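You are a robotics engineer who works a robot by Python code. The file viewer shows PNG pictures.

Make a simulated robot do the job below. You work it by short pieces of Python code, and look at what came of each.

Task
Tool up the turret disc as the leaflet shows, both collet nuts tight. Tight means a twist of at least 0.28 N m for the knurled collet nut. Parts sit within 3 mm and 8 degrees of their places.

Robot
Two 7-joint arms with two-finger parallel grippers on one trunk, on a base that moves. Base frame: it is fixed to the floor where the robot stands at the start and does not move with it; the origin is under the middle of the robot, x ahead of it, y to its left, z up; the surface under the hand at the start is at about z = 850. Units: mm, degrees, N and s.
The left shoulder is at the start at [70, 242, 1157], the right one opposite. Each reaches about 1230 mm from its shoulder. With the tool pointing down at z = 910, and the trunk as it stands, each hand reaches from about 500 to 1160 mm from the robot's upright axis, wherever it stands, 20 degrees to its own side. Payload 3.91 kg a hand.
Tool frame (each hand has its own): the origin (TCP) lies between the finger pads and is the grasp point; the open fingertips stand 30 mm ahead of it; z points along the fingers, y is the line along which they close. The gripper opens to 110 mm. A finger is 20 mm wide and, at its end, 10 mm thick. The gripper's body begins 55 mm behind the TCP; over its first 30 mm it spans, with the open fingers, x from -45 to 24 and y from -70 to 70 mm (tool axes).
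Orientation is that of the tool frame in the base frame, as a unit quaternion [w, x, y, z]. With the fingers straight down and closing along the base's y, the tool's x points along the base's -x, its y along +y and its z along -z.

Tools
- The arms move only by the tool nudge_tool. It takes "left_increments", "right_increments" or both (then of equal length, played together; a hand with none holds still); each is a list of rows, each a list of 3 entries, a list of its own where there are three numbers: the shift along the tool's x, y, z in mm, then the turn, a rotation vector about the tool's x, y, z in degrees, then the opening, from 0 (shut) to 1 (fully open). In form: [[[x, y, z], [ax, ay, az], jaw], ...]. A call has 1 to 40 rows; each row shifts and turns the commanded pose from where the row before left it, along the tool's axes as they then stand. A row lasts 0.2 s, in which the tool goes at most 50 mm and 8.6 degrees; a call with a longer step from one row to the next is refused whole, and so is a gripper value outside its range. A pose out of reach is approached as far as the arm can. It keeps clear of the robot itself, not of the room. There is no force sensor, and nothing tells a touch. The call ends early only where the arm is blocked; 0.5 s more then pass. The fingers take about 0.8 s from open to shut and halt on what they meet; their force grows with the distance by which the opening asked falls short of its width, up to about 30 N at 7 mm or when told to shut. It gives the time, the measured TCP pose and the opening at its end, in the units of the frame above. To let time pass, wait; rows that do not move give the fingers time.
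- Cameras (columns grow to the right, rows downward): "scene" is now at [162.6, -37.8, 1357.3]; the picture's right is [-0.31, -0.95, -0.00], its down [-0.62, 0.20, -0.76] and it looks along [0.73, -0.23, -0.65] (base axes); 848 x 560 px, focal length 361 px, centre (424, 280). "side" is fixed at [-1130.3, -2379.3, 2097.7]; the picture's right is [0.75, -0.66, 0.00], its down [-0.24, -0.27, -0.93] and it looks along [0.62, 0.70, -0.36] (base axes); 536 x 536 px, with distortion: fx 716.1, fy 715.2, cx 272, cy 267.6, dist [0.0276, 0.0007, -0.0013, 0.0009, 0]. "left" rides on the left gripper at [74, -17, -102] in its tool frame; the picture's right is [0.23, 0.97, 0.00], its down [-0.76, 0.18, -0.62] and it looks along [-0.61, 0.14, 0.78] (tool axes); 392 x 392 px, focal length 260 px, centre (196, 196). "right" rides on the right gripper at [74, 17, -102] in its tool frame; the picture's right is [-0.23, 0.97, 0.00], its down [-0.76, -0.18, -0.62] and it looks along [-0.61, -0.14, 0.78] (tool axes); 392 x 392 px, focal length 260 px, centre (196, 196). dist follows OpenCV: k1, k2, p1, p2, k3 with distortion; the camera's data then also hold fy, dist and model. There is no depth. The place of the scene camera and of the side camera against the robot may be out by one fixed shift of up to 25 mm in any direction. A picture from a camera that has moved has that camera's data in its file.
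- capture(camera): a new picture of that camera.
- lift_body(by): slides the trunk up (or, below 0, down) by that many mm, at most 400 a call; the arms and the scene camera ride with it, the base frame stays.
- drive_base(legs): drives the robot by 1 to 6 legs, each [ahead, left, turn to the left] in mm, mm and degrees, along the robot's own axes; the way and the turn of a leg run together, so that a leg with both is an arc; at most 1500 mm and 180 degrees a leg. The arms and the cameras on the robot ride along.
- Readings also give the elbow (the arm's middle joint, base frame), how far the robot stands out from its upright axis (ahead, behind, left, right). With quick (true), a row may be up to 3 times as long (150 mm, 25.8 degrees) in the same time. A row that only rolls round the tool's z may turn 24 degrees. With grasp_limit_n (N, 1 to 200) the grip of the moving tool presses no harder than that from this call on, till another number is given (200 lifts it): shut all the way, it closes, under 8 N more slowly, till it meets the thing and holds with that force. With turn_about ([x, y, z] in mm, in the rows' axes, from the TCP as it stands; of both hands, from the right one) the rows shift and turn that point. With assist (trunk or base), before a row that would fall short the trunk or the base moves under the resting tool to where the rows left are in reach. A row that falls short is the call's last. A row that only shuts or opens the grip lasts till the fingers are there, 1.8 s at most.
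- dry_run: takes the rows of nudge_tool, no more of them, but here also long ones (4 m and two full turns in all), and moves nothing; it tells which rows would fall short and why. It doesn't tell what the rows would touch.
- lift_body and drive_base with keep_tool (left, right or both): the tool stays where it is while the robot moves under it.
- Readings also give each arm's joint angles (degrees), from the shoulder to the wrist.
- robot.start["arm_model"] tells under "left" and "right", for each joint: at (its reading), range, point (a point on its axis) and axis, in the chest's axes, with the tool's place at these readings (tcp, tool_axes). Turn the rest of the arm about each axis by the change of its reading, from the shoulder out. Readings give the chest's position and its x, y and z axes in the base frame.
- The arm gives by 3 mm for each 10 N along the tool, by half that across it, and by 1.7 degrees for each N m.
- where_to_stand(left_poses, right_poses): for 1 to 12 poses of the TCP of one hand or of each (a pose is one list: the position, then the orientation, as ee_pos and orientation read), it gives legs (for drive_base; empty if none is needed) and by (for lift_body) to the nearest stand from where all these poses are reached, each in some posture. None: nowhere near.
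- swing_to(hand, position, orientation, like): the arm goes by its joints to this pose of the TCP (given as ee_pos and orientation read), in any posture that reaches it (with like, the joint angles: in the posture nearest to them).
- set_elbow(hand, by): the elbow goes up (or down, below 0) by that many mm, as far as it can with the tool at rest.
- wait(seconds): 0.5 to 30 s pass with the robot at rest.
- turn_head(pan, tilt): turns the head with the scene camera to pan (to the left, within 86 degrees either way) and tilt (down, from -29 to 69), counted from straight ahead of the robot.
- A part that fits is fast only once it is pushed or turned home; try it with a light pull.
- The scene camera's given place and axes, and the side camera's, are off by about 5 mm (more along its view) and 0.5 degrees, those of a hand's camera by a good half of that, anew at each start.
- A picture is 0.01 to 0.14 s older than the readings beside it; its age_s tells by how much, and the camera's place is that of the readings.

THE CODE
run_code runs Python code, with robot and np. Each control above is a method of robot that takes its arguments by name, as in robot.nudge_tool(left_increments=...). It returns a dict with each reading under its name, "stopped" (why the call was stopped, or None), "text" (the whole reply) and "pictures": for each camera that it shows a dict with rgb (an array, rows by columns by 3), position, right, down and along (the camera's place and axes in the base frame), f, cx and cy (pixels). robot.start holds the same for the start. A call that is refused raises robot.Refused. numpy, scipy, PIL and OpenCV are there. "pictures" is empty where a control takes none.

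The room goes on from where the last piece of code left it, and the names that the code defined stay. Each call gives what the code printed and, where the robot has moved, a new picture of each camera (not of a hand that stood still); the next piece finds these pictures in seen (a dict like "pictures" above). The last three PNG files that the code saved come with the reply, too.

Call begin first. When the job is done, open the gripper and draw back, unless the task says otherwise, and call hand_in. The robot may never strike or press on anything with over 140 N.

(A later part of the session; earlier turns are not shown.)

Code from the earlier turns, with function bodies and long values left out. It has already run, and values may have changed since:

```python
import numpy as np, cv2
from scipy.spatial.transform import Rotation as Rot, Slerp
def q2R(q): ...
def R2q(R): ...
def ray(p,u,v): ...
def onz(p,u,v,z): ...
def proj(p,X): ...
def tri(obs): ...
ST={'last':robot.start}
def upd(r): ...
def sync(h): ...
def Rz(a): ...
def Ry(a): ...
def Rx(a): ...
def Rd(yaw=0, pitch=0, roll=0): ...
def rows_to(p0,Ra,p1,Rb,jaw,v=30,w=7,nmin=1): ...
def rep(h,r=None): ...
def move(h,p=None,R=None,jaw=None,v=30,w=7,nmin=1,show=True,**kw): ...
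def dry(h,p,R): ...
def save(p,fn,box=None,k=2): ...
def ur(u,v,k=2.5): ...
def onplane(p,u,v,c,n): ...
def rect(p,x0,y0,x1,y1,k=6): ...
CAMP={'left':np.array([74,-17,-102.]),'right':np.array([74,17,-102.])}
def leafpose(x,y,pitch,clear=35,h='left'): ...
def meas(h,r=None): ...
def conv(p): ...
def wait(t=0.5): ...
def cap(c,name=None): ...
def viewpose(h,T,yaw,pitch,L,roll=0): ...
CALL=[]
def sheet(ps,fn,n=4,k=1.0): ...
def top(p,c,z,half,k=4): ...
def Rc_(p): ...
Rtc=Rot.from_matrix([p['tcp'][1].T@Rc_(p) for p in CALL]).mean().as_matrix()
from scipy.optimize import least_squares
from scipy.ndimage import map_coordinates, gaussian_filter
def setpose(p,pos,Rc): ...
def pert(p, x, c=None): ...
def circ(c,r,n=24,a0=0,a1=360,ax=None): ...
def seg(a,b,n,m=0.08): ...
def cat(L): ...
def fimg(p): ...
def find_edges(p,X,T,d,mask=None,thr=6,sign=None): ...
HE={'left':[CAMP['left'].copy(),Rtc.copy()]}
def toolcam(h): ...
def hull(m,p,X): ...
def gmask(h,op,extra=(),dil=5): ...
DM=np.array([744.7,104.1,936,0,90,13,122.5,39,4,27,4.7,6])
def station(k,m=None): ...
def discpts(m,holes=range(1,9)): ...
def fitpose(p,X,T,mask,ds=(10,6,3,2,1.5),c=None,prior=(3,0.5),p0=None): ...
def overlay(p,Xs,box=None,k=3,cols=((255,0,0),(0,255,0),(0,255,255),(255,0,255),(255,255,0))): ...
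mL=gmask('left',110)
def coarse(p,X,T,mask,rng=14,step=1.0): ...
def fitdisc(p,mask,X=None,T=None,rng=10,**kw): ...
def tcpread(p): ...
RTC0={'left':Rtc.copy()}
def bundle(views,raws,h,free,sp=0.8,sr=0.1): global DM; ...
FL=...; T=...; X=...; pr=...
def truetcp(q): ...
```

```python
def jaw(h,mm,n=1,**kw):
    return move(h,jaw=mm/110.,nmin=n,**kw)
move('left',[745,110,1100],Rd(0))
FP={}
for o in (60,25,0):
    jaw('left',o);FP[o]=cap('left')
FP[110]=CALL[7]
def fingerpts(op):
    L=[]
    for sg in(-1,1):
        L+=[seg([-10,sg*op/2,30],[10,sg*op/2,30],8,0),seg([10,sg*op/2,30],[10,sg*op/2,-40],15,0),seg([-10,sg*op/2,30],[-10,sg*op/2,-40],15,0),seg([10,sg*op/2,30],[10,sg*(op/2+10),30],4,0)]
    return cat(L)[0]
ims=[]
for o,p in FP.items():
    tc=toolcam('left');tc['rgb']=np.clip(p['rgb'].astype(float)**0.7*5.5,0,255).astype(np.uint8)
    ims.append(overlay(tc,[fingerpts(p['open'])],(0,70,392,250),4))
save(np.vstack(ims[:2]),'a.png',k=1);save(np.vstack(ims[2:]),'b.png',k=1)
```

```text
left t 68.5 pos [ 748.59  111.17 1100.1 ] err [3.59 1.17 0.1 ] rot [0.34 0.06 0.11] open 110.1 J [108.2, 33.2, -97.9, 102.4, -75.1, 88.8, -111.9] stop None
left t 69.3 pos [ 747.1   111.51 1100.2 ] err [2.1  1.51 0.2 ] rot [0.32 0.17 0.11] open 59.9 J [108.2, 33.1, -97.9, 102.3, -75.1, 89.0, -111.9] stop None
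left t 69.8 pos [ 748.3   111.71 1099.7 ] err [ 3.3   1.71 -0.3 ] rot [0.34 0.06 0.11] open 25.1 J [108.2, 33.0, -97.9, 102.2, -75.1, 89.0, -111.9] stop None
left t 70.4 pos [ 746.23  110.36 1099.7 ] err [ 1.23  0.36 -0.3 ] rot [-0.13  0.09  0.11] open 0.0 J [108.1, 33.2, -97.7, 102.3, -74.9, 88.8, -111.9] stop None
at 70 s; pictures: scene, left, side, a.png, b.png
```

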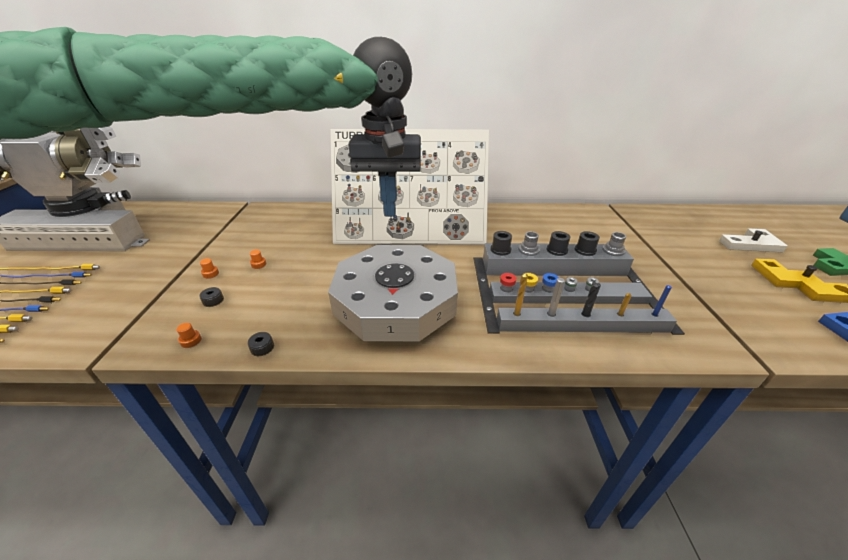

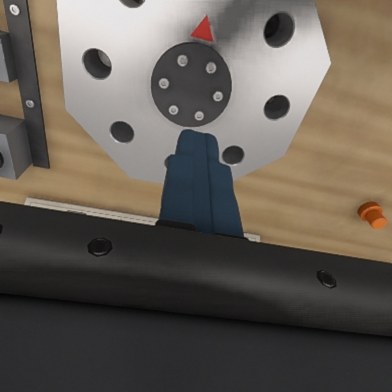

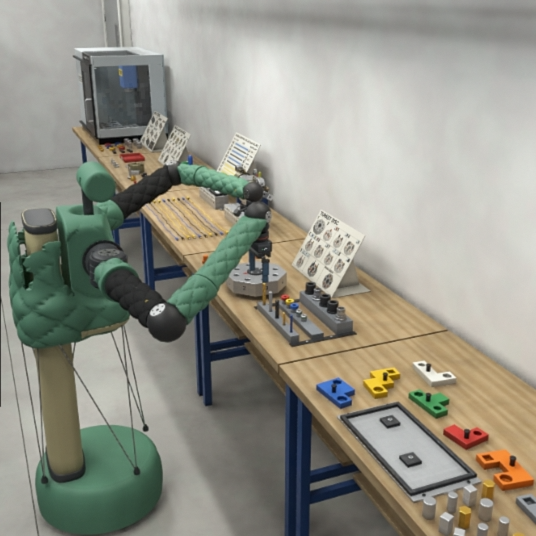

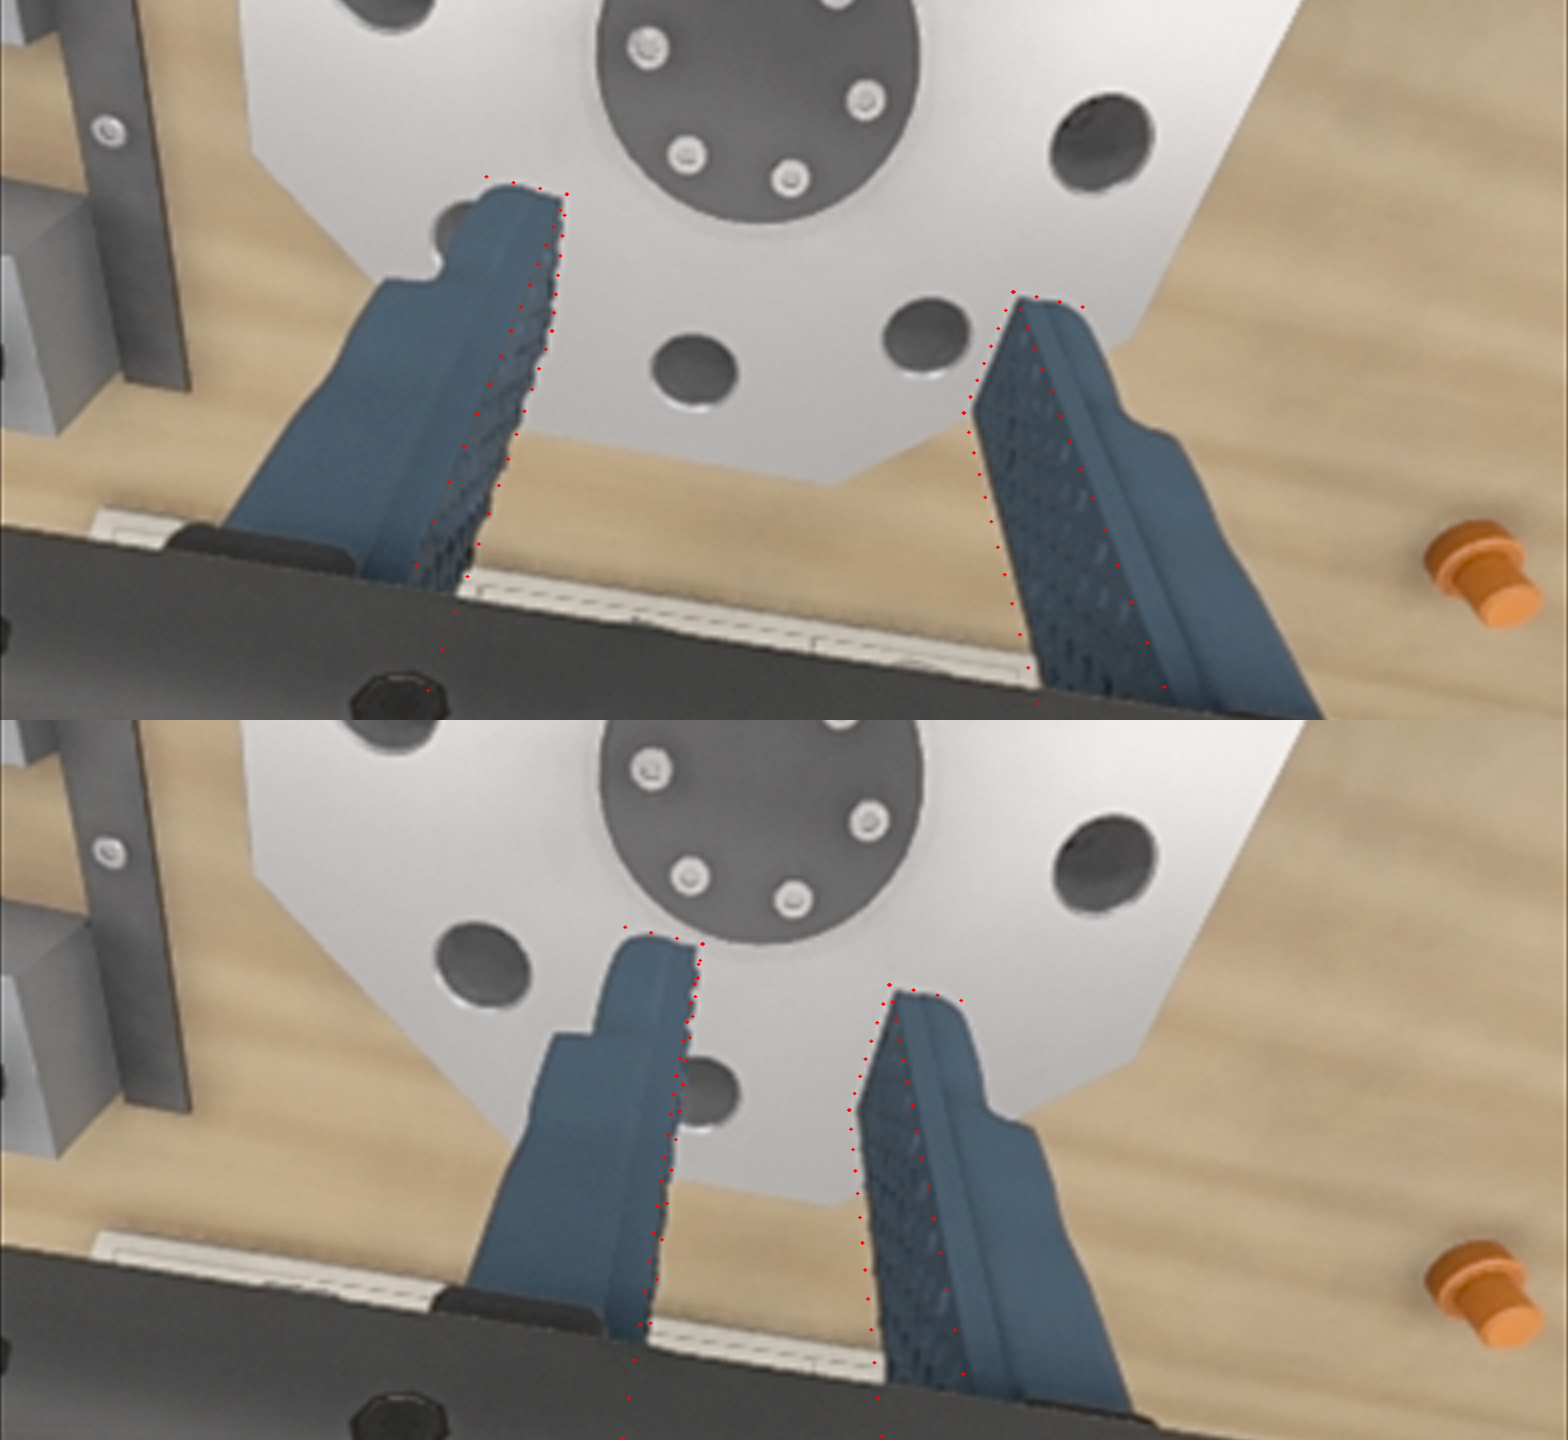

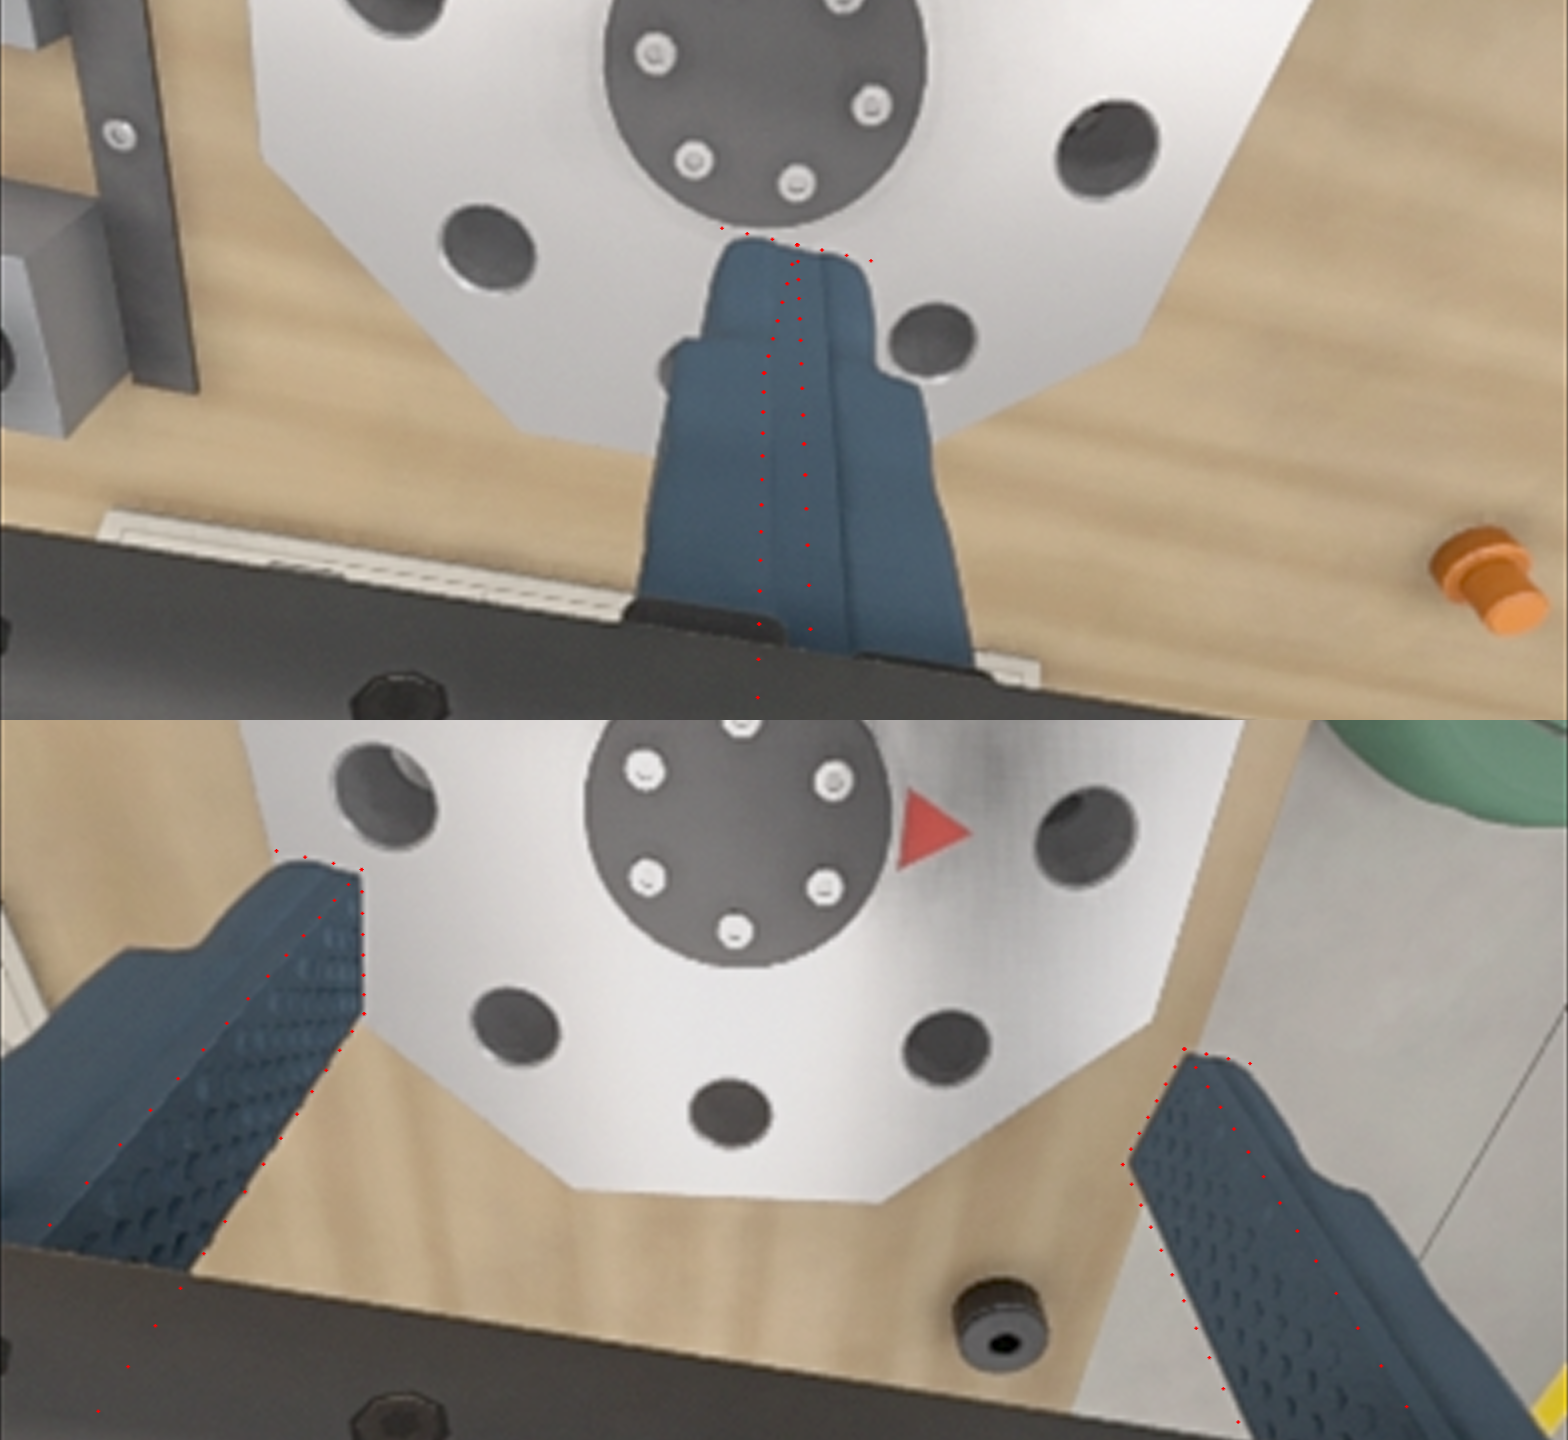

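```python
def fix(p):
    # picture with the calibrated mount and the mean of both readings
    t,R=tcpread(p);ht,hR=HE[p['cam']];q=setpose(p,t+R@ht,R@hR);q['T']=(t,R);return q
jaw('left',110)
LV=[]
for p_,yaw in [([700,380,1060],0),([700,500,1040],0),([820,520,1040],0),([900,450,1040],0),([800,470,1100],50)]:
    move('left',p_,Rd(yaw));LV.append(cap('left'))
move('left',[700,520,1120],Rd(0))
sheet(LV,'a.png',3,1.3)
DC=DM[:3].copy()
move('right',[650,-200,1150],Rd(0));print(ST['last']['text'])
```

```text
left t 71.6 pos [ 747.9   111.04 1099.4 ] err [ 2.9   1.04 -0.6 ] rot [ 0.21  0.15 -0.  ] open 110.2 J [108.1, 33.1, -97.7, 102.2, -75.1, 89.0, -111.9] stop None
left t 74.1 pos [ 697.61  380.55 1060.3 ] err [-2.39  0.55  0.3 ] rot [ 0.11  0.02 -0.  ] open 110.2 J [107.8, 60.4, -100.4, 112.9, -80.3, 91.2, -128.2] stop None
left t 75.7 pos [ 696.99  501.23 1041.5 ] err [-3.01  1.23  1.5 ] rot [ 0.09  0.13 -0.  ] open 110.2 J [107.7, 69.3, -102.2, 109.6, -82.9, 92.0, -140.2] stop None
left t 77.2 pos [ 821.26  521.49 1042.  ] err [1.26 1.49 2.  ] rot [0.08 0.25 0.11] open 110.2 J [105.8, 59.3, -103.3, 90.9, -82.2, 90.1, -149.3] stop None
left t 78.4 pos [ 901.4   450.93 1041.7 ] err [1.4  0.93 1.7 ] rot [0.19 0.26 0.11] open 110.2 J [103.1, 48.3, -101.5, 80.2, -81.4, 89.7, -148.9] stop None
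left t 80.4 pos [ 800.4   472.11 1101.4 ] err [0.4  2.11 1.4 ] rot [ 0.04 -0.25  0.07] open 110.2 J [110.2, 57.9, -102.5, 94.8, -79.3, 93.3, -93.9] stop None
left t 82.5 pos [ 701.87  522.37 1122.7 ] err [1.87 2.37 2.7 ] rot [ 0.28  0.4  -0.23] open 110.2 J [112.1, 69.0, -99.6, 106.1, -79.6, 98.5, -143.0] stop None
right t 86.0 pos [ 645.98 -198.08 1149.2 ] err [-4.02  1.92 -0.8 ] rot [-0.02  0.11 -0.  ] open 109.9 J [97.3, 56.2, -76.4, 118.0, -77.2, 105.1, -116.1] stop None
time_s: 86.0
left_ee_pos: [833.8, 265.9, 1121.3]
left_orientation: [0.001, 0.165, 0.986, 0.002]
left_opening: 110.2
left_joint angles: [113.2, 69.1, -100.6, 106.4, -79.4, 98.2, -142.7]
left_elbow: [520.0, 656.4, 1237.4]
right_ee_pos: [546.3, -397.6, 1149.2]
right_orientation: [-0.001, 0.165, 0.986, 0.0]
right_opening: 109.9
right_joint angles: [97.3, 56.2, -76.4, 118.0, -77.2, 105.1, -116.1]
right_elbow: [173.1, -709.3, 1203.5]
right joints allow a turn about the tool's z of: [290.0, -50.0]
trunk travel left (down, up): [-599.0, 341.0]
robot x, y, heading: [11.8, 54.5, -19.1]
stands out: [765.0, 270.0, 823.0, 758.0]
chest position: [24.8, 53.4, 1154.4]
chest axes: [[0.9453, -0.3262, -0.0082], [0.3262, 0.9453, -0.0009], [0.0081, -0.0018, 1.0]]
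head pan, tilt: [0.0, 35.0]
at 86 s; pictures: scene, right, left, side, a.png
```

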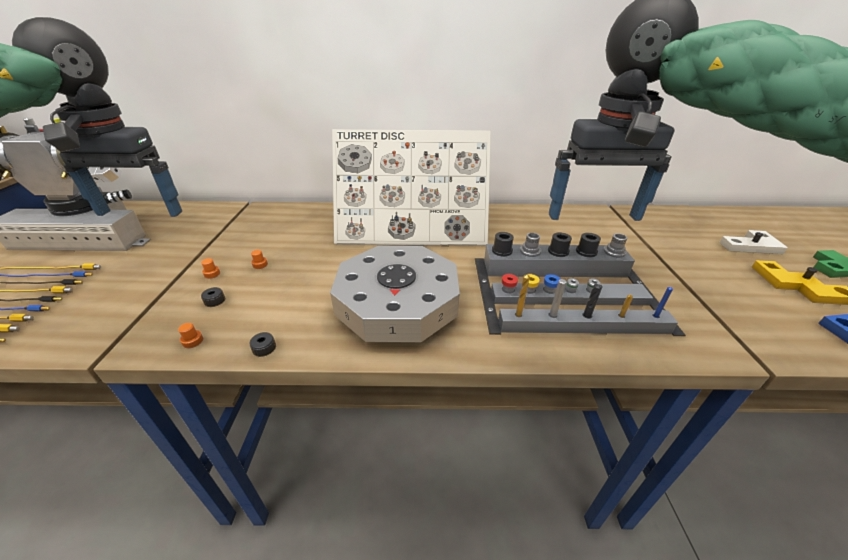

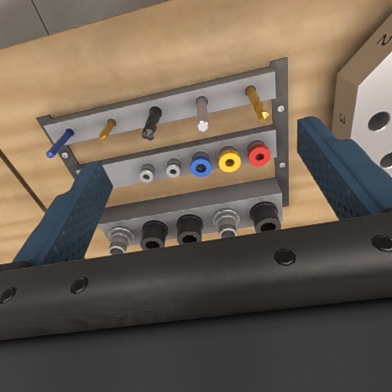

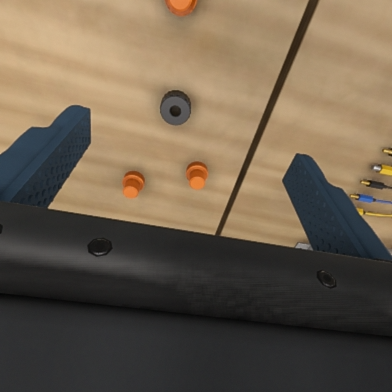

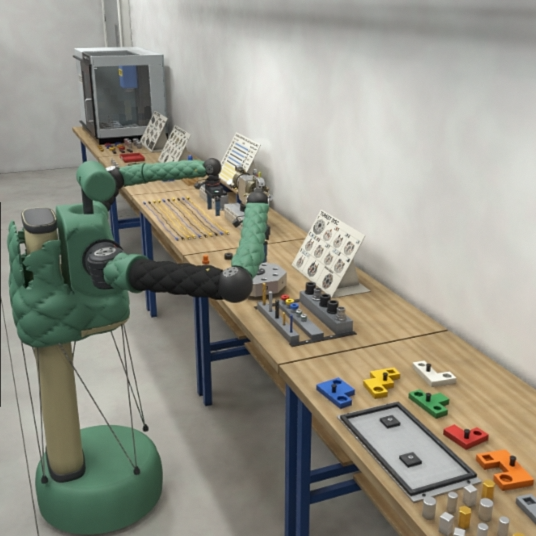

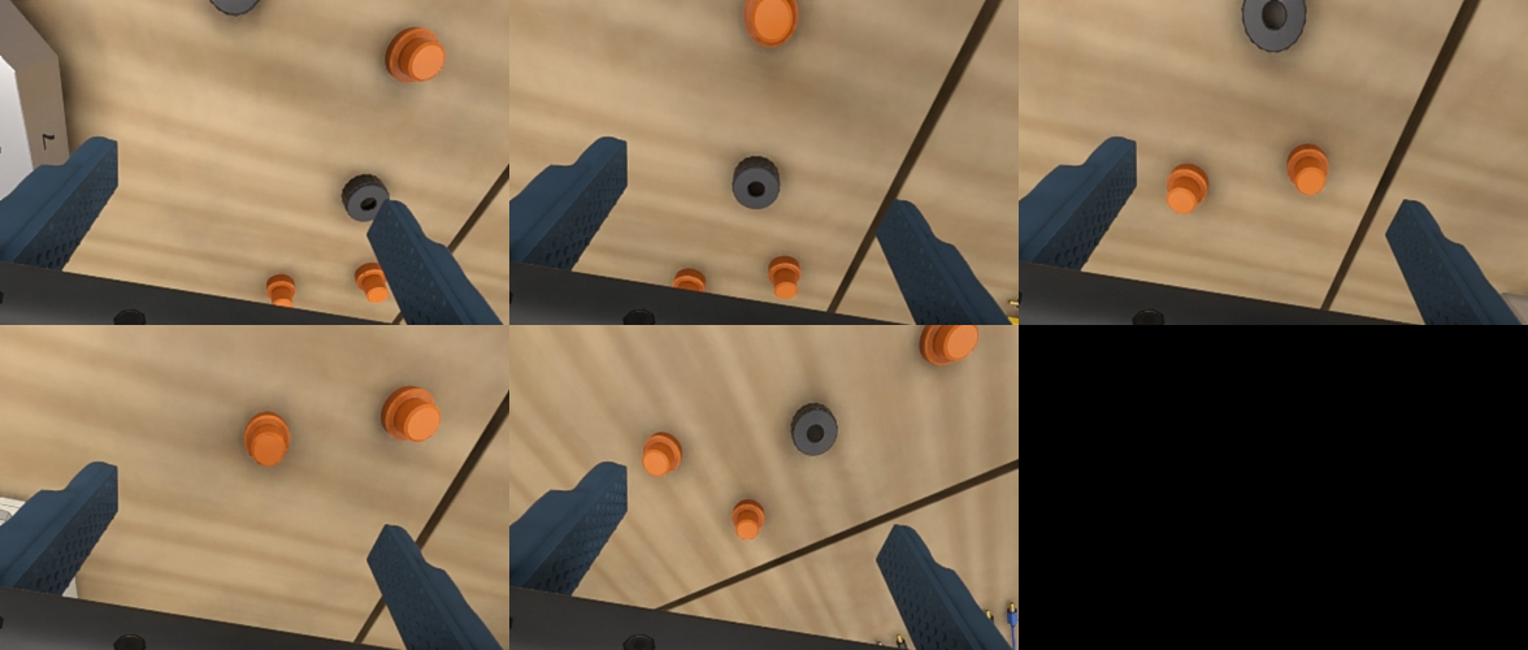

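```python
CALR=[]
for yaw,pt,L,ro in [(0,0,300,0),(0,0,240,0),(40,0,290,0),(40,-15,270,0),(0,-18,290,0),(0,22,290,0),(-40,0,330,0),(-80,0,290,0),(-80,0,210,0),(-120,0,290,0),(-160,0,280,0),(-180,0,220,0),(-90,15,280,0),(-45,-15,280,-10),(0,0,280,-20),(0,0,280,20),(0,0,360,0)]:
    p,R=viewpose('right',DC,yaw,pt,L,ro)
    t=dry('right',p,R)
    if 'every row' not in t: print(yaw,pt,t);continue
    move('right',p,R);CALR.append(cap('right'))
move('right',[745,110,1100],Rd(0))
FPR={}
for o in (60,25,0,110):
    jaw('right',o);FPR[o]=cap('right')
RTC0['right']=Rot.from_matrix([p['tcp'][1].T@Rc_(p) for p in CALR]).mean().as_matrix()
HE['right']=[CAMP['right'].copy(),RTC0['right'].copy()]
print(np.mean([p['tcp'][1].T@(p['position']-p['tcp'][0]) for p in CALR],0))
mR=gmask('right',110,dil=8)
FR=[fitdisc(p,mR,rng=14) for p in CALR]
print([(q['fit'][0],round(q['fit'][1],2)) for q in FR])
FR,pr=bundle(FR,CALR,'right',[])
print(pr)
```

```text
right t 88.8 pos [ 736.55  112.95 1112.2 ] err [ 1.07 -0.43  2.32] rot [-0.13  0.09 -0.  ] open 109.9 J [96.7, 22.5, -81.3, 98.0, -82.6, 100.0, -103.4] stop None
right t 90.4 pos [ 754.33  109.87 1054.3 ] err [0.09 0.75 1.25] rot [-0.02  0.11 -0.  ] open 109.9 J [93.0, 22.9, -83.7, 97.3, -86.7, 96.8, -105.3] stop None
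right t 92.1 pos [ 740.73  100.53 1101.5 ] err [ 0.54 -0.6   1.09] rot [-0.41  0.03 -0.02] open 109.9 J [94.6, 23.7, -80.7, 98.8, -84.5, 100.4, -144.1] stop None
right t 93.3 pos [ 775.68  128.01 1080.2 ] err [-0.96 -1.86  1.28] rot [0.1  0.01 0.02] open 109.9 J [100.2, 15.7, -91.4, 84.6, -73.2, 104.9, -150.0] stop None
right t 95.5 pos [ 791.88  111.7  1097.5 ] err [-0.91 -0.98  0.4 ] rot [-0.01  0.31  0.12] open 109.9 J [102.7, 18.2, -94.9, 81.5, -62.0, 98.7, -115.9] stop None
right t 97.3 pos [ 674.15  114.2  1082.5 ] err [-0.98  1.53  0.9 ] rot [-0.41  0.06 -0.08] open 109.9 J [112.0, 25.0, -101.1, 116.4, -95.5, 80.1, -88.1] stop None
right t 99.3 pos [ 734.32  133.87 1139.3 ] err [-2.74  1.12  1.  ] rot [-0.23  0.04 -0.08] open 109.9 J [111.0, 20.6, -97.3, 96.3, -71.0, 88.2, -65.8] stop None
right t 101.0 pos [ 754.3   125.62 1099.8 ] err [-1.62 -0.48 -0.61] rot [-0.24  0.27 -0.08] open 109.9 J [111.2, 20.4, -102.3, 95.3, -70.8, 83.8, -28.2] stop None
right t 101.9 pos [ 752.49  100.14 1022.3 ] err [-2.17 -0.34 -2.33] rot [-0.24  0.27 -0.01] open 109.9 J [107.7, 22.6, -105.6, 98.4, -75.1, 79.4, -27.9] stop None
right t 103.6 pos [ 766.9   120.34 1098.8 ] err [ 0.2  -1.36 -1.61] rot [-0.34 -0.13 -0.25] open 109.9 J [113.9, 19.5, -106.4, 93.8, -68.5, 81.2, 9.5] stop None
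right t 105.3 pos [ 768.73  111.34 1089.8 ] err [-0.22  0.36 -1.14] rot [-0.32 -0.11  0.03] open 109.9 J [116.9, 19.4, -111.4, 94.6, -65.7, 77.2, 47.7] stop None
right t 106.3 pos [ 749.43  109.35 1034.4 ] err [-0.6 -1.1  0.3] rot [ 0.  0. -0.] open 109.9 J [116.5, 19.1, -115.8, 98.5, -66.8, 71.2, 69.9] stop None
right t 109.3 pos [ 758.79  163.87 1081.5 ] err [ 0.64 -0.52 -0.38] rot [-0.13  0.35 -0.01] open 109.9 J [113.1, 10.7, -107.3, 89.0, -71.3, 92.7, -17.1] stop None
right t 111.4 pos [ 796.26  110.03 1086.6 ] err [-1.14 -1.01  0.6 ] rot [0.12 0.21 0.18] open 109.9 J [102.0, 19.3, -94.8, 82.1, -61.6, 95.6, -73.2] stop None
right t 113.5 pos [ 740.2   169.31 1081.1 ] err [-1.53  1.69  0.99] rot [-0.45  0.09  0.04] open 109.9 J [109.5, 9.9, -102.7, 89.9, -75.8, 100.8, -103.7] stop None
right t 115.2 pos [ 738.83   55.36 1081.7 ] err [-2.9  -0.61 -0.38] rot [-0.05  0.17  0.09] open 109.9 J [99.7, 35.2, -90.5, 105.0, -74.3, 74.0, -111.0] stop None
right t 116.5 pos [ 715.22  118.4  1166.1 ] err [-1.51  0.75 -0.62] rot [-0.15  0.21 -0.  ] open 109.9 J [110.8, 22.7, -93.5, 98.8, -70.7, 91.5, -104.3] stop None
right t 117.6 pos [ 744.47  108.38 1100.3 ] err [-0.53 -1.62  0.3 ] rot [-0.15  0.21 -0.  ] open 109.9 J [106.8, 23.0, -96.3, 97.7, -75.0, 88.3, -106.4] stop None
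right t 118.3 pos [ 744.88  108.73 1100.4 ] err [-0.12 -1.27  0.4 ] rot [-0.28  0.3  -0.  ] open 59.9 J [106.8, 22.9, -96.3, 97.5, -74.9, 88.4, -106.5] stop None
right t 118.9 pos [ 743.74  108.98 1101.2 ] err [-1.26 -1.02  1.2 ] rot [-0.4   0.28  0.11] open 24.8 J [106.8, 22.9, -96.3, 97.6, -74.9, 88.5, -106.4] stop None
right t 119.9 pos [ 743.8  109.1 1101.6] err [-1.2 -0.9  1.6] rot [-0.47  0.04 -0.  ] open 0.0 J [106.9, 22.9, -96.3, 97.8, -75.3, 88.3, -106.3] stop None
right t 121.1 pos [ 744.68  109.62 1100.7 ] err [-0.32 -0.38  0.7 ] rot [-0.25  0.08 -0.  ] open 109.8 J [106.7, 23.0, -96.2, 97.7, -75.1, 88.3, -106.4] stop None
[  73.45   17.29 -102.71]
[(311, 0.25), (273, 0.32), (304, 0.26), (292, 0.26), (308, 0.25), (327, 0.45), (333, 0.26), (307, 0.28), (238, 0.27), (305, 0.22), (287, 0.16), (258, 0.24), (304, 0.34), (303, 0.25), (303, 0.35), (304, 0.28), (347, 0.21)]
DM [755.26 109.07 927.71   0.14  91.12  13.17 123.73  39.75   4.43  26.82   4.62   9.27] 
HE [ 72.59  15.52 -99.75] [ 0.02  0.12 -0.4 ] sd [0.23 0.24 0.21 0.03 0.03 0.03]
[[-0.19  0.99 -0.23  0.06  0.02  0.02]
 [-0.47 -0.07  0.38 -0.05  0.01 -0.03]
 [-0.48  0.28 -0.09  0.02  0.01  0.08]
 [-0.81  0.3   0.54  0.06 -0.06 -0.06]
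 [-0.59  0.51  0.   -0.03 -0.04  0.05]
 [-0.74 -0.15  0.3   0.13  0.1   0.01]
 [-0.28 -0.52 -0.43  0.02 -0.01 -0.01]
 [-0.12 -0.34  0.53  0.06  0.05  0.04]
 [ 0.68  0.41  0.13 -0.03  0.    0.07]
 [-1.45  0.42  0.38 -0.02  0.07  0.04]
 [-1.63 -0.46 -0.3   0.04  0.   -0.03]
 [-0.97  0.06  0.51 -0.04  0.03 -0.05]
 [-1.11 -0.73 -0.16  0.03  0.07 -0.1 ]
 [-0.79  0.03 -0.37 -0.09 -0.05  0.  ]
 [ 0.13 -0.24 -0.02  0.1  -0.02 -0.07]
 [-0.64  0.24  0.17 -0.08  0.06  0.12]
 [-0.33  0.58 -0.69  0.05  0.    0.02]]
at 121 s; pictures: scene, right, side
```

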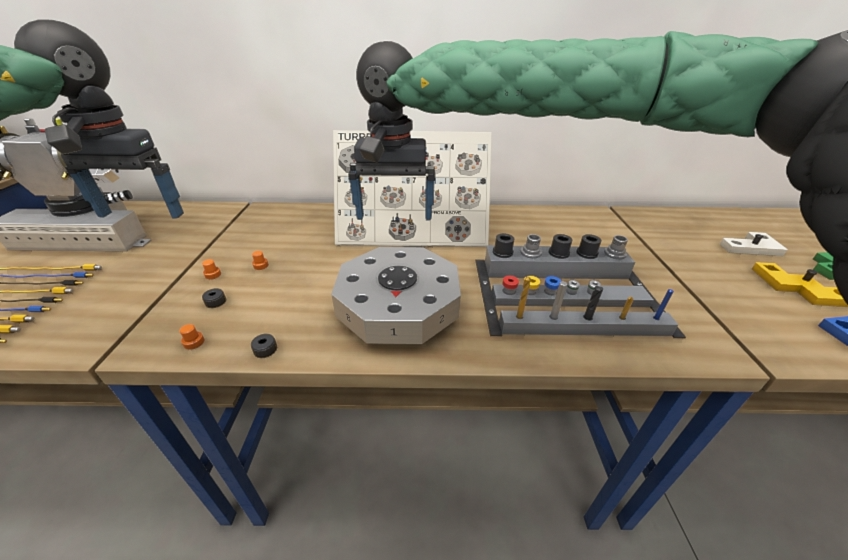

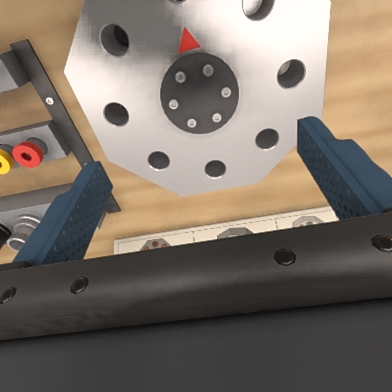

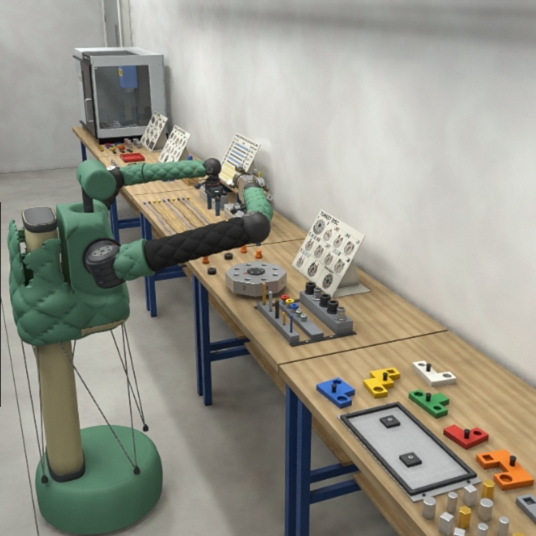

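```python
RV=[]
for p_,yaw,pt in [([790,-110,1080],0,0),([800,-220,1080],0,0),([790,-310,1080],0,0),([700,-300,1080],0,0),([690,-210,1080],0,0),([690,-110,1080],0,0),([600,-130,1060],0,30),([600,-280,1060],0,30),([760,-200,1090],-90,0),([760,-200,1090],-170,0)]:
    move('right',p_,Rd(yaw,pt),show=False);RV.append(cap('right'))
move('right',[700,-200,1120],Rd(0))
sheet(RV,'a.png',3,1.3)
def fedges(op,dl=0,hw=10,zt=30):
    L=[]
    for sg in(-1,1):
        y=sg*(op/2+dl)
        L+=[seg([-hw,y,zt],[hw,y,zt],10,0.15),seg([-hw,y,zt],[-hw,y,-10],12,0.1),seg([hw,y,zt],[hw,y+sg*6,zt],4,0.2)]
    return cat(L)
FE={}
for h,F in(('left',FP),('right',FPR)):
    FE[h]=[]
    for o,p in F.items():
        if o<50: continue
        tc=toolcam(h);tc['rgb']=p['rgb'];X,T=fedges(o,0.4)
        FE[h].append((o,find_edges(tc,X,T,3.5)))
def bundle2(sets,sp=0.5,sr=0.07):
    global DM
    hs=list(sets);TR={h:[tcpread(p) for p in sets[h][1]] for h in hs};HE0={h:list(HE[h]) for h in hs}
    def rob(r): return np.sign(r)*np.sqrt(2*(np.sqrt(1+r*r)-1))
    def un(x):
        m=DM+x[:12];fg=x[12:14];k=14;he={};qs={}
        for h in hs:
            he[h]=[HE0[h][0]+x[k:k+3],Rot.from_rotvec(x[k+3:k+6],degrees=True).as_matrix()@HE0[h][1]];k+=6
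        for h in hs:
            qs[h]=[]
            for q in sets[h][0]: qs[h].append(pert(q,x[k:k+6]));k+=6
        return m,fg,he,qs
    def f(x):
        m,fg,he,qs=un(x);X,_=discpts(m);out=[fg/0.5]
        for h in hs:
            t,R=he[h];tc=dict(position=t,right=R[:,0],down=R[:,1],along=R[:,2],f=260.3,cx=196.,cy=196.)
            for o,(e,n,ok) in FE[h]:
                out.append(rob(((proj(tc,fedges(o,fg[0],10+fg[1])[0][ok])-e[ok])*n[ok]).sum(1)/0.25)*0.25)
            for q,v,(tp,tR) in zip(qs[h],sets[h][0],TR[h]):
                e,n,ok=v['_e'];r=rob(((proj(q,X[ok])-e[ok])*n[ok]).sum(1)/0.25)*0.4
                Rt=Rc_(q)@R.T;out+=[r,(q['position']-Rt@t-tp)/sp,Rot.from_matrix(Rt@tR.T).as_rotvec(degrees=True)/sr]
        return np.concatenate(out)
    N=14+sum(6+6*len(sets[h][0]) for h in hs)
    sol=least_squares(f,np.zeros(N),max_nfev=8);m,fg,he,qs=un(sol.x);DM=m;HE.update(he)
    print('DM',m,fg,np.sqrt(np.diag(np.linalg.inv(sol.jac.T@sol.jac)))[:26])
    for h in hs:
        print(h,HE[h][0],Rot.from_matrix(HE[h][1]@RTC0[h].T).as_rotvec(degrees=True))
        d=np.array([truetcp(q)[0]-t[0] for q,t in zip(qs[h],TR[h])]);print(' res',d.mean(0),d.std(0))
        d=np.array([truetcp(q)[0]-p['cmd'][0] for q,p in zip(qs[h],sets[h][1])]);print(' cmd',d.mean(0),d.std(0))
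    return qs
qs=bundle2({'left':(FL,CALL),'right':(FR,CALR)});FL=qs['left'];FR=qs['right']
```

```text
right t 145.7 pos [ 698.86 -198.7  1120.9 ] err [-1.14  1.3   0.9 ] rot [-0.4   0.28 -0.11] open 109.8 J [105.6, 54.2, -92.0, 112.3, -77.9, 96.5, -121.3] stop None
DM [755.74 109.   927.14  -0.01  91.58  13.21 124.36  39.94   4.59  26.94   4.65   9.42] [ 0.54 -0.32] [0.1  0.1  0.33 0.08 0.18 0.03 0.25 0.08 0.1  0.06 0.02 0.09 0.13 0.11 0.22 0.17 0.39 0.03 0.03 0.08 0.23 0.17 0.39 0.03 0.03 0.08]
left [ 66.33 -15.7  -98.12] [-0.25  0.08  0.03]
 res [ 0.28 -0.    0.  ] [0.31 0.41 0.38]
 cmd [0.94 1.41 0.75] [0.99 0.84 0.77]
right [  72.67   16.16 -100.57] [ 0.03  0.14 -0.26]
 res [-0.26  0.   -0.  ] [0.45 0.34 0.26]
 cmd [-1.06 -0.11  0.55] [1.02 0.83 1.11]
at 146 s; pictures: scene, right, side, a.png
```

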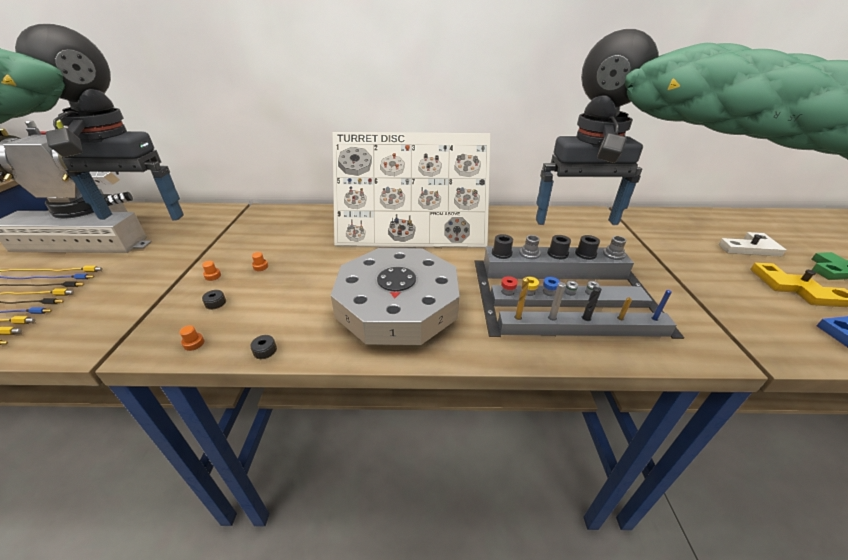

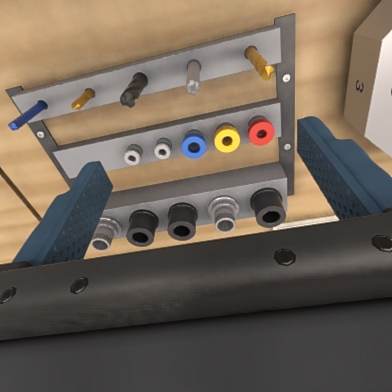

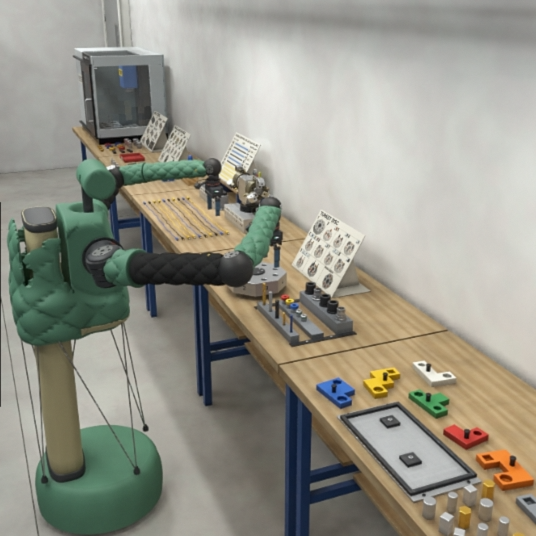

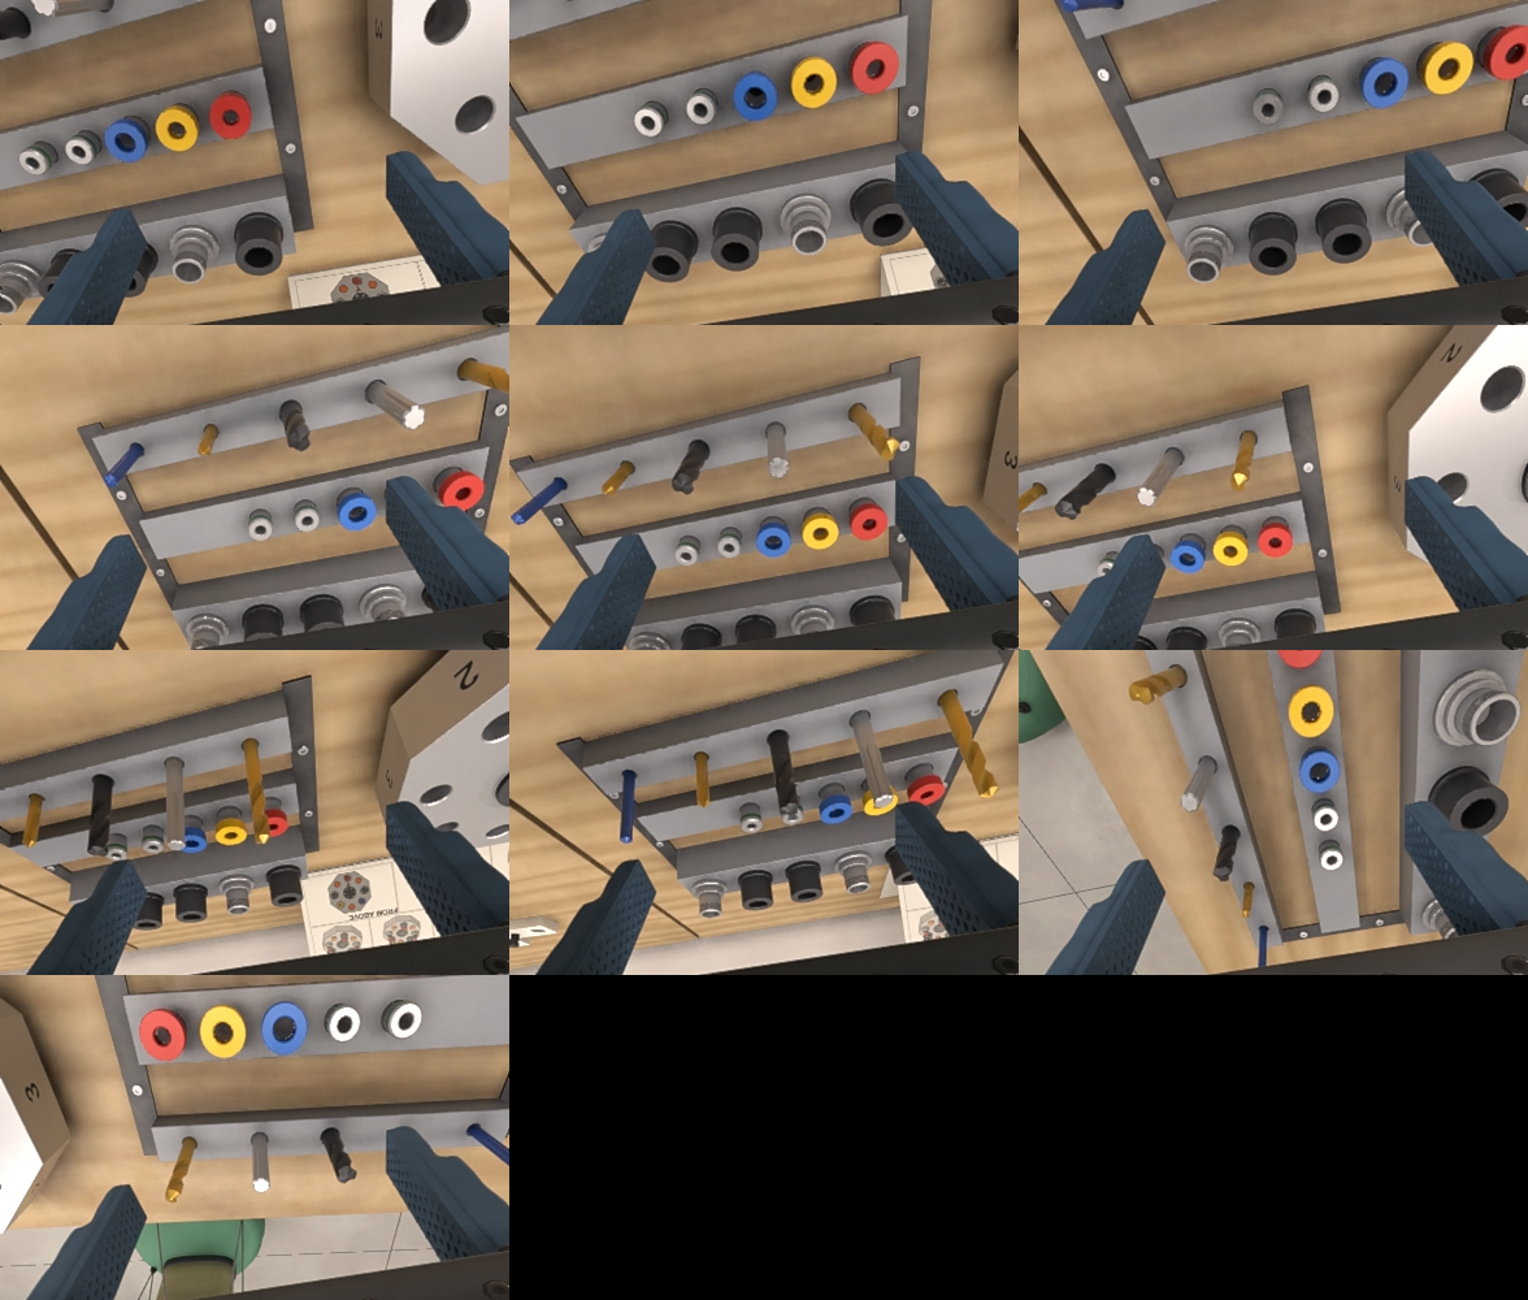

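```python
LVf=[fix(p) for p in LV];RVf=[fix(p) for p in RV]
def tr(V,obs,name=''):
    X,e=tri([(V[i],(u-510*(i%3)+0.4*(i%3))/1.3,(v-325*(i//3))/1.3) for i,u,v in obs]);print(name,X,'max err',np.abs(e).max().round(1));return X
O={}
O['plugC']=tr(LVf,[(0,426,61),(1,771,18),(4,957,338)],'plugC')
O['plugA']=tr(LVf,[(2,1182,200),(3,268,449),(4,657,461)],'plugA')
O['plugB']=tr(LVf,[(2,1310,181),(3,421,422),(4,747,528)],'plugB')
O['nutB']=tr(LVf,[(0,369,203),(1,756,187),(2,1274,15),(4,815,433)],'nutB')
O['red']=tr(RVf,[(0,231,118),(1,876,68),(4,869,524),(5,1275,542),(9,162,1035)],'red')
O['yel']=tr(RVf,[(0,177,131),(1,814,84),(2,1448,69),(4,820,533),(8,1311,712),(9,222,1032)],'yel')
O['blu']=tr(RVf,[(0,125,143),(1,755,98),(2,1385,84),(3,357,513),(8,1319,772),(9,284,1028)],'blu')
O['col1']=tr(RVf,[(0,79,150),(1,700,107),(2,1323,94),(3,307,520),(8,1326,819),(9,344,1024)],'col1')
O['col2']=tr(RVf,[(0,33,161),(1,648,121),(2,1268,109),(3,260,529),(8,1331,860),(9,405,1019)],'col2')
O['hA']=tr(RVf,[(0,258,257),(1,887,224)],'hA')
O['hA']=tr(RVf,[(0,258,257),(1,887,224),(6,288,899)],'hA')
O['cA']=tr(RVf,[(0,188,269),(1,809,240),(6,238,908),(8,1497,718)],'cA')
O['hB']=tr(RVf,[(1,733,252),(2,1346,243),(6,192,914),(8,1479,810)],'hB')
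O['hC']=tr(RVf,[(1,665,264),(2,1272,257),(7,758,902)],'hC')
O['cB']=tr(RVf,[(2,1204,268),(7,709,912)],'cB')
O['drill']=tr(RVf,[(4,894,457),(5,1240,486),(6,263,843),(7,994,797),(8,1132,695),(9,172,1201)],'drill')
O['ream']=tr(RVf,[(3,414,417),(4,779,468),(5,1145,497),(8,1190,802),(9,261,1185)],'ream')
O['mill']=tr(RVf,[(3,300,440),(4,683,484),(5,1068,510),(8,1222,873),(9,347,1175)],'mill')
O['spot']=tr(RVf,[(3,204,454),(4,604,492),(6,29,846),(7,703,807),(8,1246,917)],'spot')
O['tap']=tr(RVf,[(3,108,483),(4,516,520),(7,626,840)],'tap')
tr(RVf,[(4,858,412),(5,1248,439),(6,250,744),(7,948,697),(9,189,1143)],'drill base')
tr(RVf,[(3,137,450),(4,559,485),(7,629,774),(9,1493-1019,1130)],'tap base')
tr(RVf,[(0,270,25),(4,905,445),(5,1308,467),(6,303,750),(9,137,1090)],'screw')
```

```text
plugC [644.71 494.49 883.19] max err 1.6
plugA [909.53 464.34 883.89] max err 1.2
plugB [867.83 564.87 884.68] max err 0.8
nutB [767.16 512.02 869.76] max err 1.1
red [ 791.35 -132.86  897.06] max err 0.9
yel [ 791.24 -179.29  896.9 ] max err 1.2
blu [ 791.07 -225.77  896.7 ] max err 0.9
col1 [ 790.33 -272.29  890.03] max err 1.0
col2 [ 790.67 -318.54  890.07] max err 1.4
hA [ 906.98 -135.41  935.98] max err 0.3
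hA [ 906.36 -134.92  937.05] max err 0.6
cA [ 908.5  -204.05  936.43] max err 1.6
hB [ 909.61 -272.97  932.84] max err 1.8
hC [ 907.13 -341.09  936.61] max err 0.6
cB [ 904.11 -408.72  939.5 ] max err 1.1
drill [ 695.49 -135.05  979.86] max err 3.9
ream [ 695.69 -203.44  963.51] max err 0.6
mill [ 695.85 -271.26  953.63] max err 1.6
spot [ 695.98 -339.87  933.98] max err 1.6
tap [ 696.23 -408.65  951.02] max err 1.0
drill base [ 695.92 -134.99  879.96] max err 1.1
tap base [ 695.93 -408.1   881.59] max err 1.0
screw [740.51 -88.67 854.27] max err 0.9
at 146 s; pictures: none, as the robot has not moved
```

```python
def axframe(ax):
    ax=np.asarray(ax,float)/np.linalg.norm(ax);e1=np.cross([0,1,0] if abs(ax[1])<0.9 else [1,0,0],ax);e1/=np.linalg.norm(e1)
    return np.stack([e1,np.cross(ax,e1),ax],1)
def revpts(p,c,feats,ax=(0,0,1)):
    """feats: ('ring',r,z,a0,a1,n): angles counted from the side that faces the camera; ('sil',r0,z0,r1,z1,n)"""
    E=axframe(ax);c=np.asarray(c,float);v=E.T@(p['position']-c);ph=np.degrees(np.arctan2(v[1],v[0]));D=np.hypot(v[0],v[1]);L=[]
    for f in feats:
        if f[0]=='ring': L.append(circ(c+E[:,2]*f[2],f[1],f[5],ph+f[3],ph+f[4],E))
        else:
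            r0,z0,r1,z1,n=f[1:];sl=(r1-r0)/(z1-z0);rc=r0+sl*(v[2]-z0)
            al=np.arccos(np.clip(rc/max(D,1e-3),-.999,.999))
            for sg in(-1,1):
                a=np.radians(ph)+sg*al;u=E@[np.cos(a),np.sin(a),0]
                L.append(seg(c+u*r0+E[:,2]*z0,c+u*r1+E[:,2]*z1,n,0.1))
    return cat(L)
def fitrev(views,model,x0,free,masks=None,ds=(3,2,1.5,1.2),prior=None,verbose=True,thr=5):
    """model(x,i)->(centre,feats,axis)"""
    x=np.array(x0,float);free=list(free);masks=masks or [None]*len(views)
    for d in ds:
        Es=[find_edges(p,*revpts(p,*model(x,i)),d,m,thr) for i,(p,m) in enumerate(zip(views,masks))]
        def f(y):
            xx=x.copy();xx[free]=y
            out=[((proj(p,revpts(p,*model(xx,i))[0][ok])-e[ok])*n[ok]).sum(1) for i,(p,(e,n,ok)) in enumerate(zip(views,Es))]
            out.append(0.25*(y-np.array(x0,float)[free])/(5.0 if prior is None else np.array(prior)))
            return np.concatenate(out)
        sol=least_squares(f,x[free],loss='soft_l1',f_scale=0.25);x[free]=sol.x
    r=f(sol.x)[:-len(free)]
    if verbose: print('fit',x,'n',len(r),'of',sum(len(e[0]) for e in Es),'mad',round(float(np.median(abs(r))*1.48),2))
    return x
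def crop(p,Xs,c,half=30,size=390):
    u=proj(p,np.asarray(c,float));u=np.round(u).astype(int)
    return overlay(p,Xs,(u[0]-half,u[1]-half,u[0]+half,u[1]+half),size/(2*half))
def showfit(views,model,x,fn,half=30,n=4,dz=0):
    ims=[]
    for i,p in enumerate(views):
        c,ft,ax=model(x,i);X,_=revpts(p,c,ft,ax);ims.append(crop(p,[X],X.mean(0),half))
    sheet(ims,fn,min(n,len(ims)))
mL=gmask('left',110,dil=3);mR=gmask('right',110,dil=3)
def plugup(x,i):
    cx,cy,z0,R,h,r,H,rt=x
    return [cx,cy,z0],[('ring',R,0.5,-75,75,14),('sil',R,0.5,R,h-0.5,4),('ring',R-0.5,h,-100,100,14),('sil',r,h+5,r,H-2,5),('ring',rt,H,0,360,24)],(0,0,1)
V=[LVf[i] for i in(2,3,4)]+[fix(CALL[5])]
xB=fitrev(V[:3],plugup,[867.8,564.9,848,18,14,12,36,11],range(8),[mL]*3);showfit(V[:3],plugup,xB,'a.png',25)
xA=fitrev(V,plugup,[909.5,464.3,848,18,14,12,36,11],range(8),[mL]*4);showfit(V,plugup,xA,'b.png',25)
```

```text
fit [868.38 566.15 849.07  18.25  11.1   10.28  36.05  12.43] n 202 of 210 mad 0.47
fit [909.41 464.91 850.27  17.84  11.56  11.53  36.46  12.23] n 250 of 280 mad 0.44
at 146 s; pictures: a.png, b.png
```

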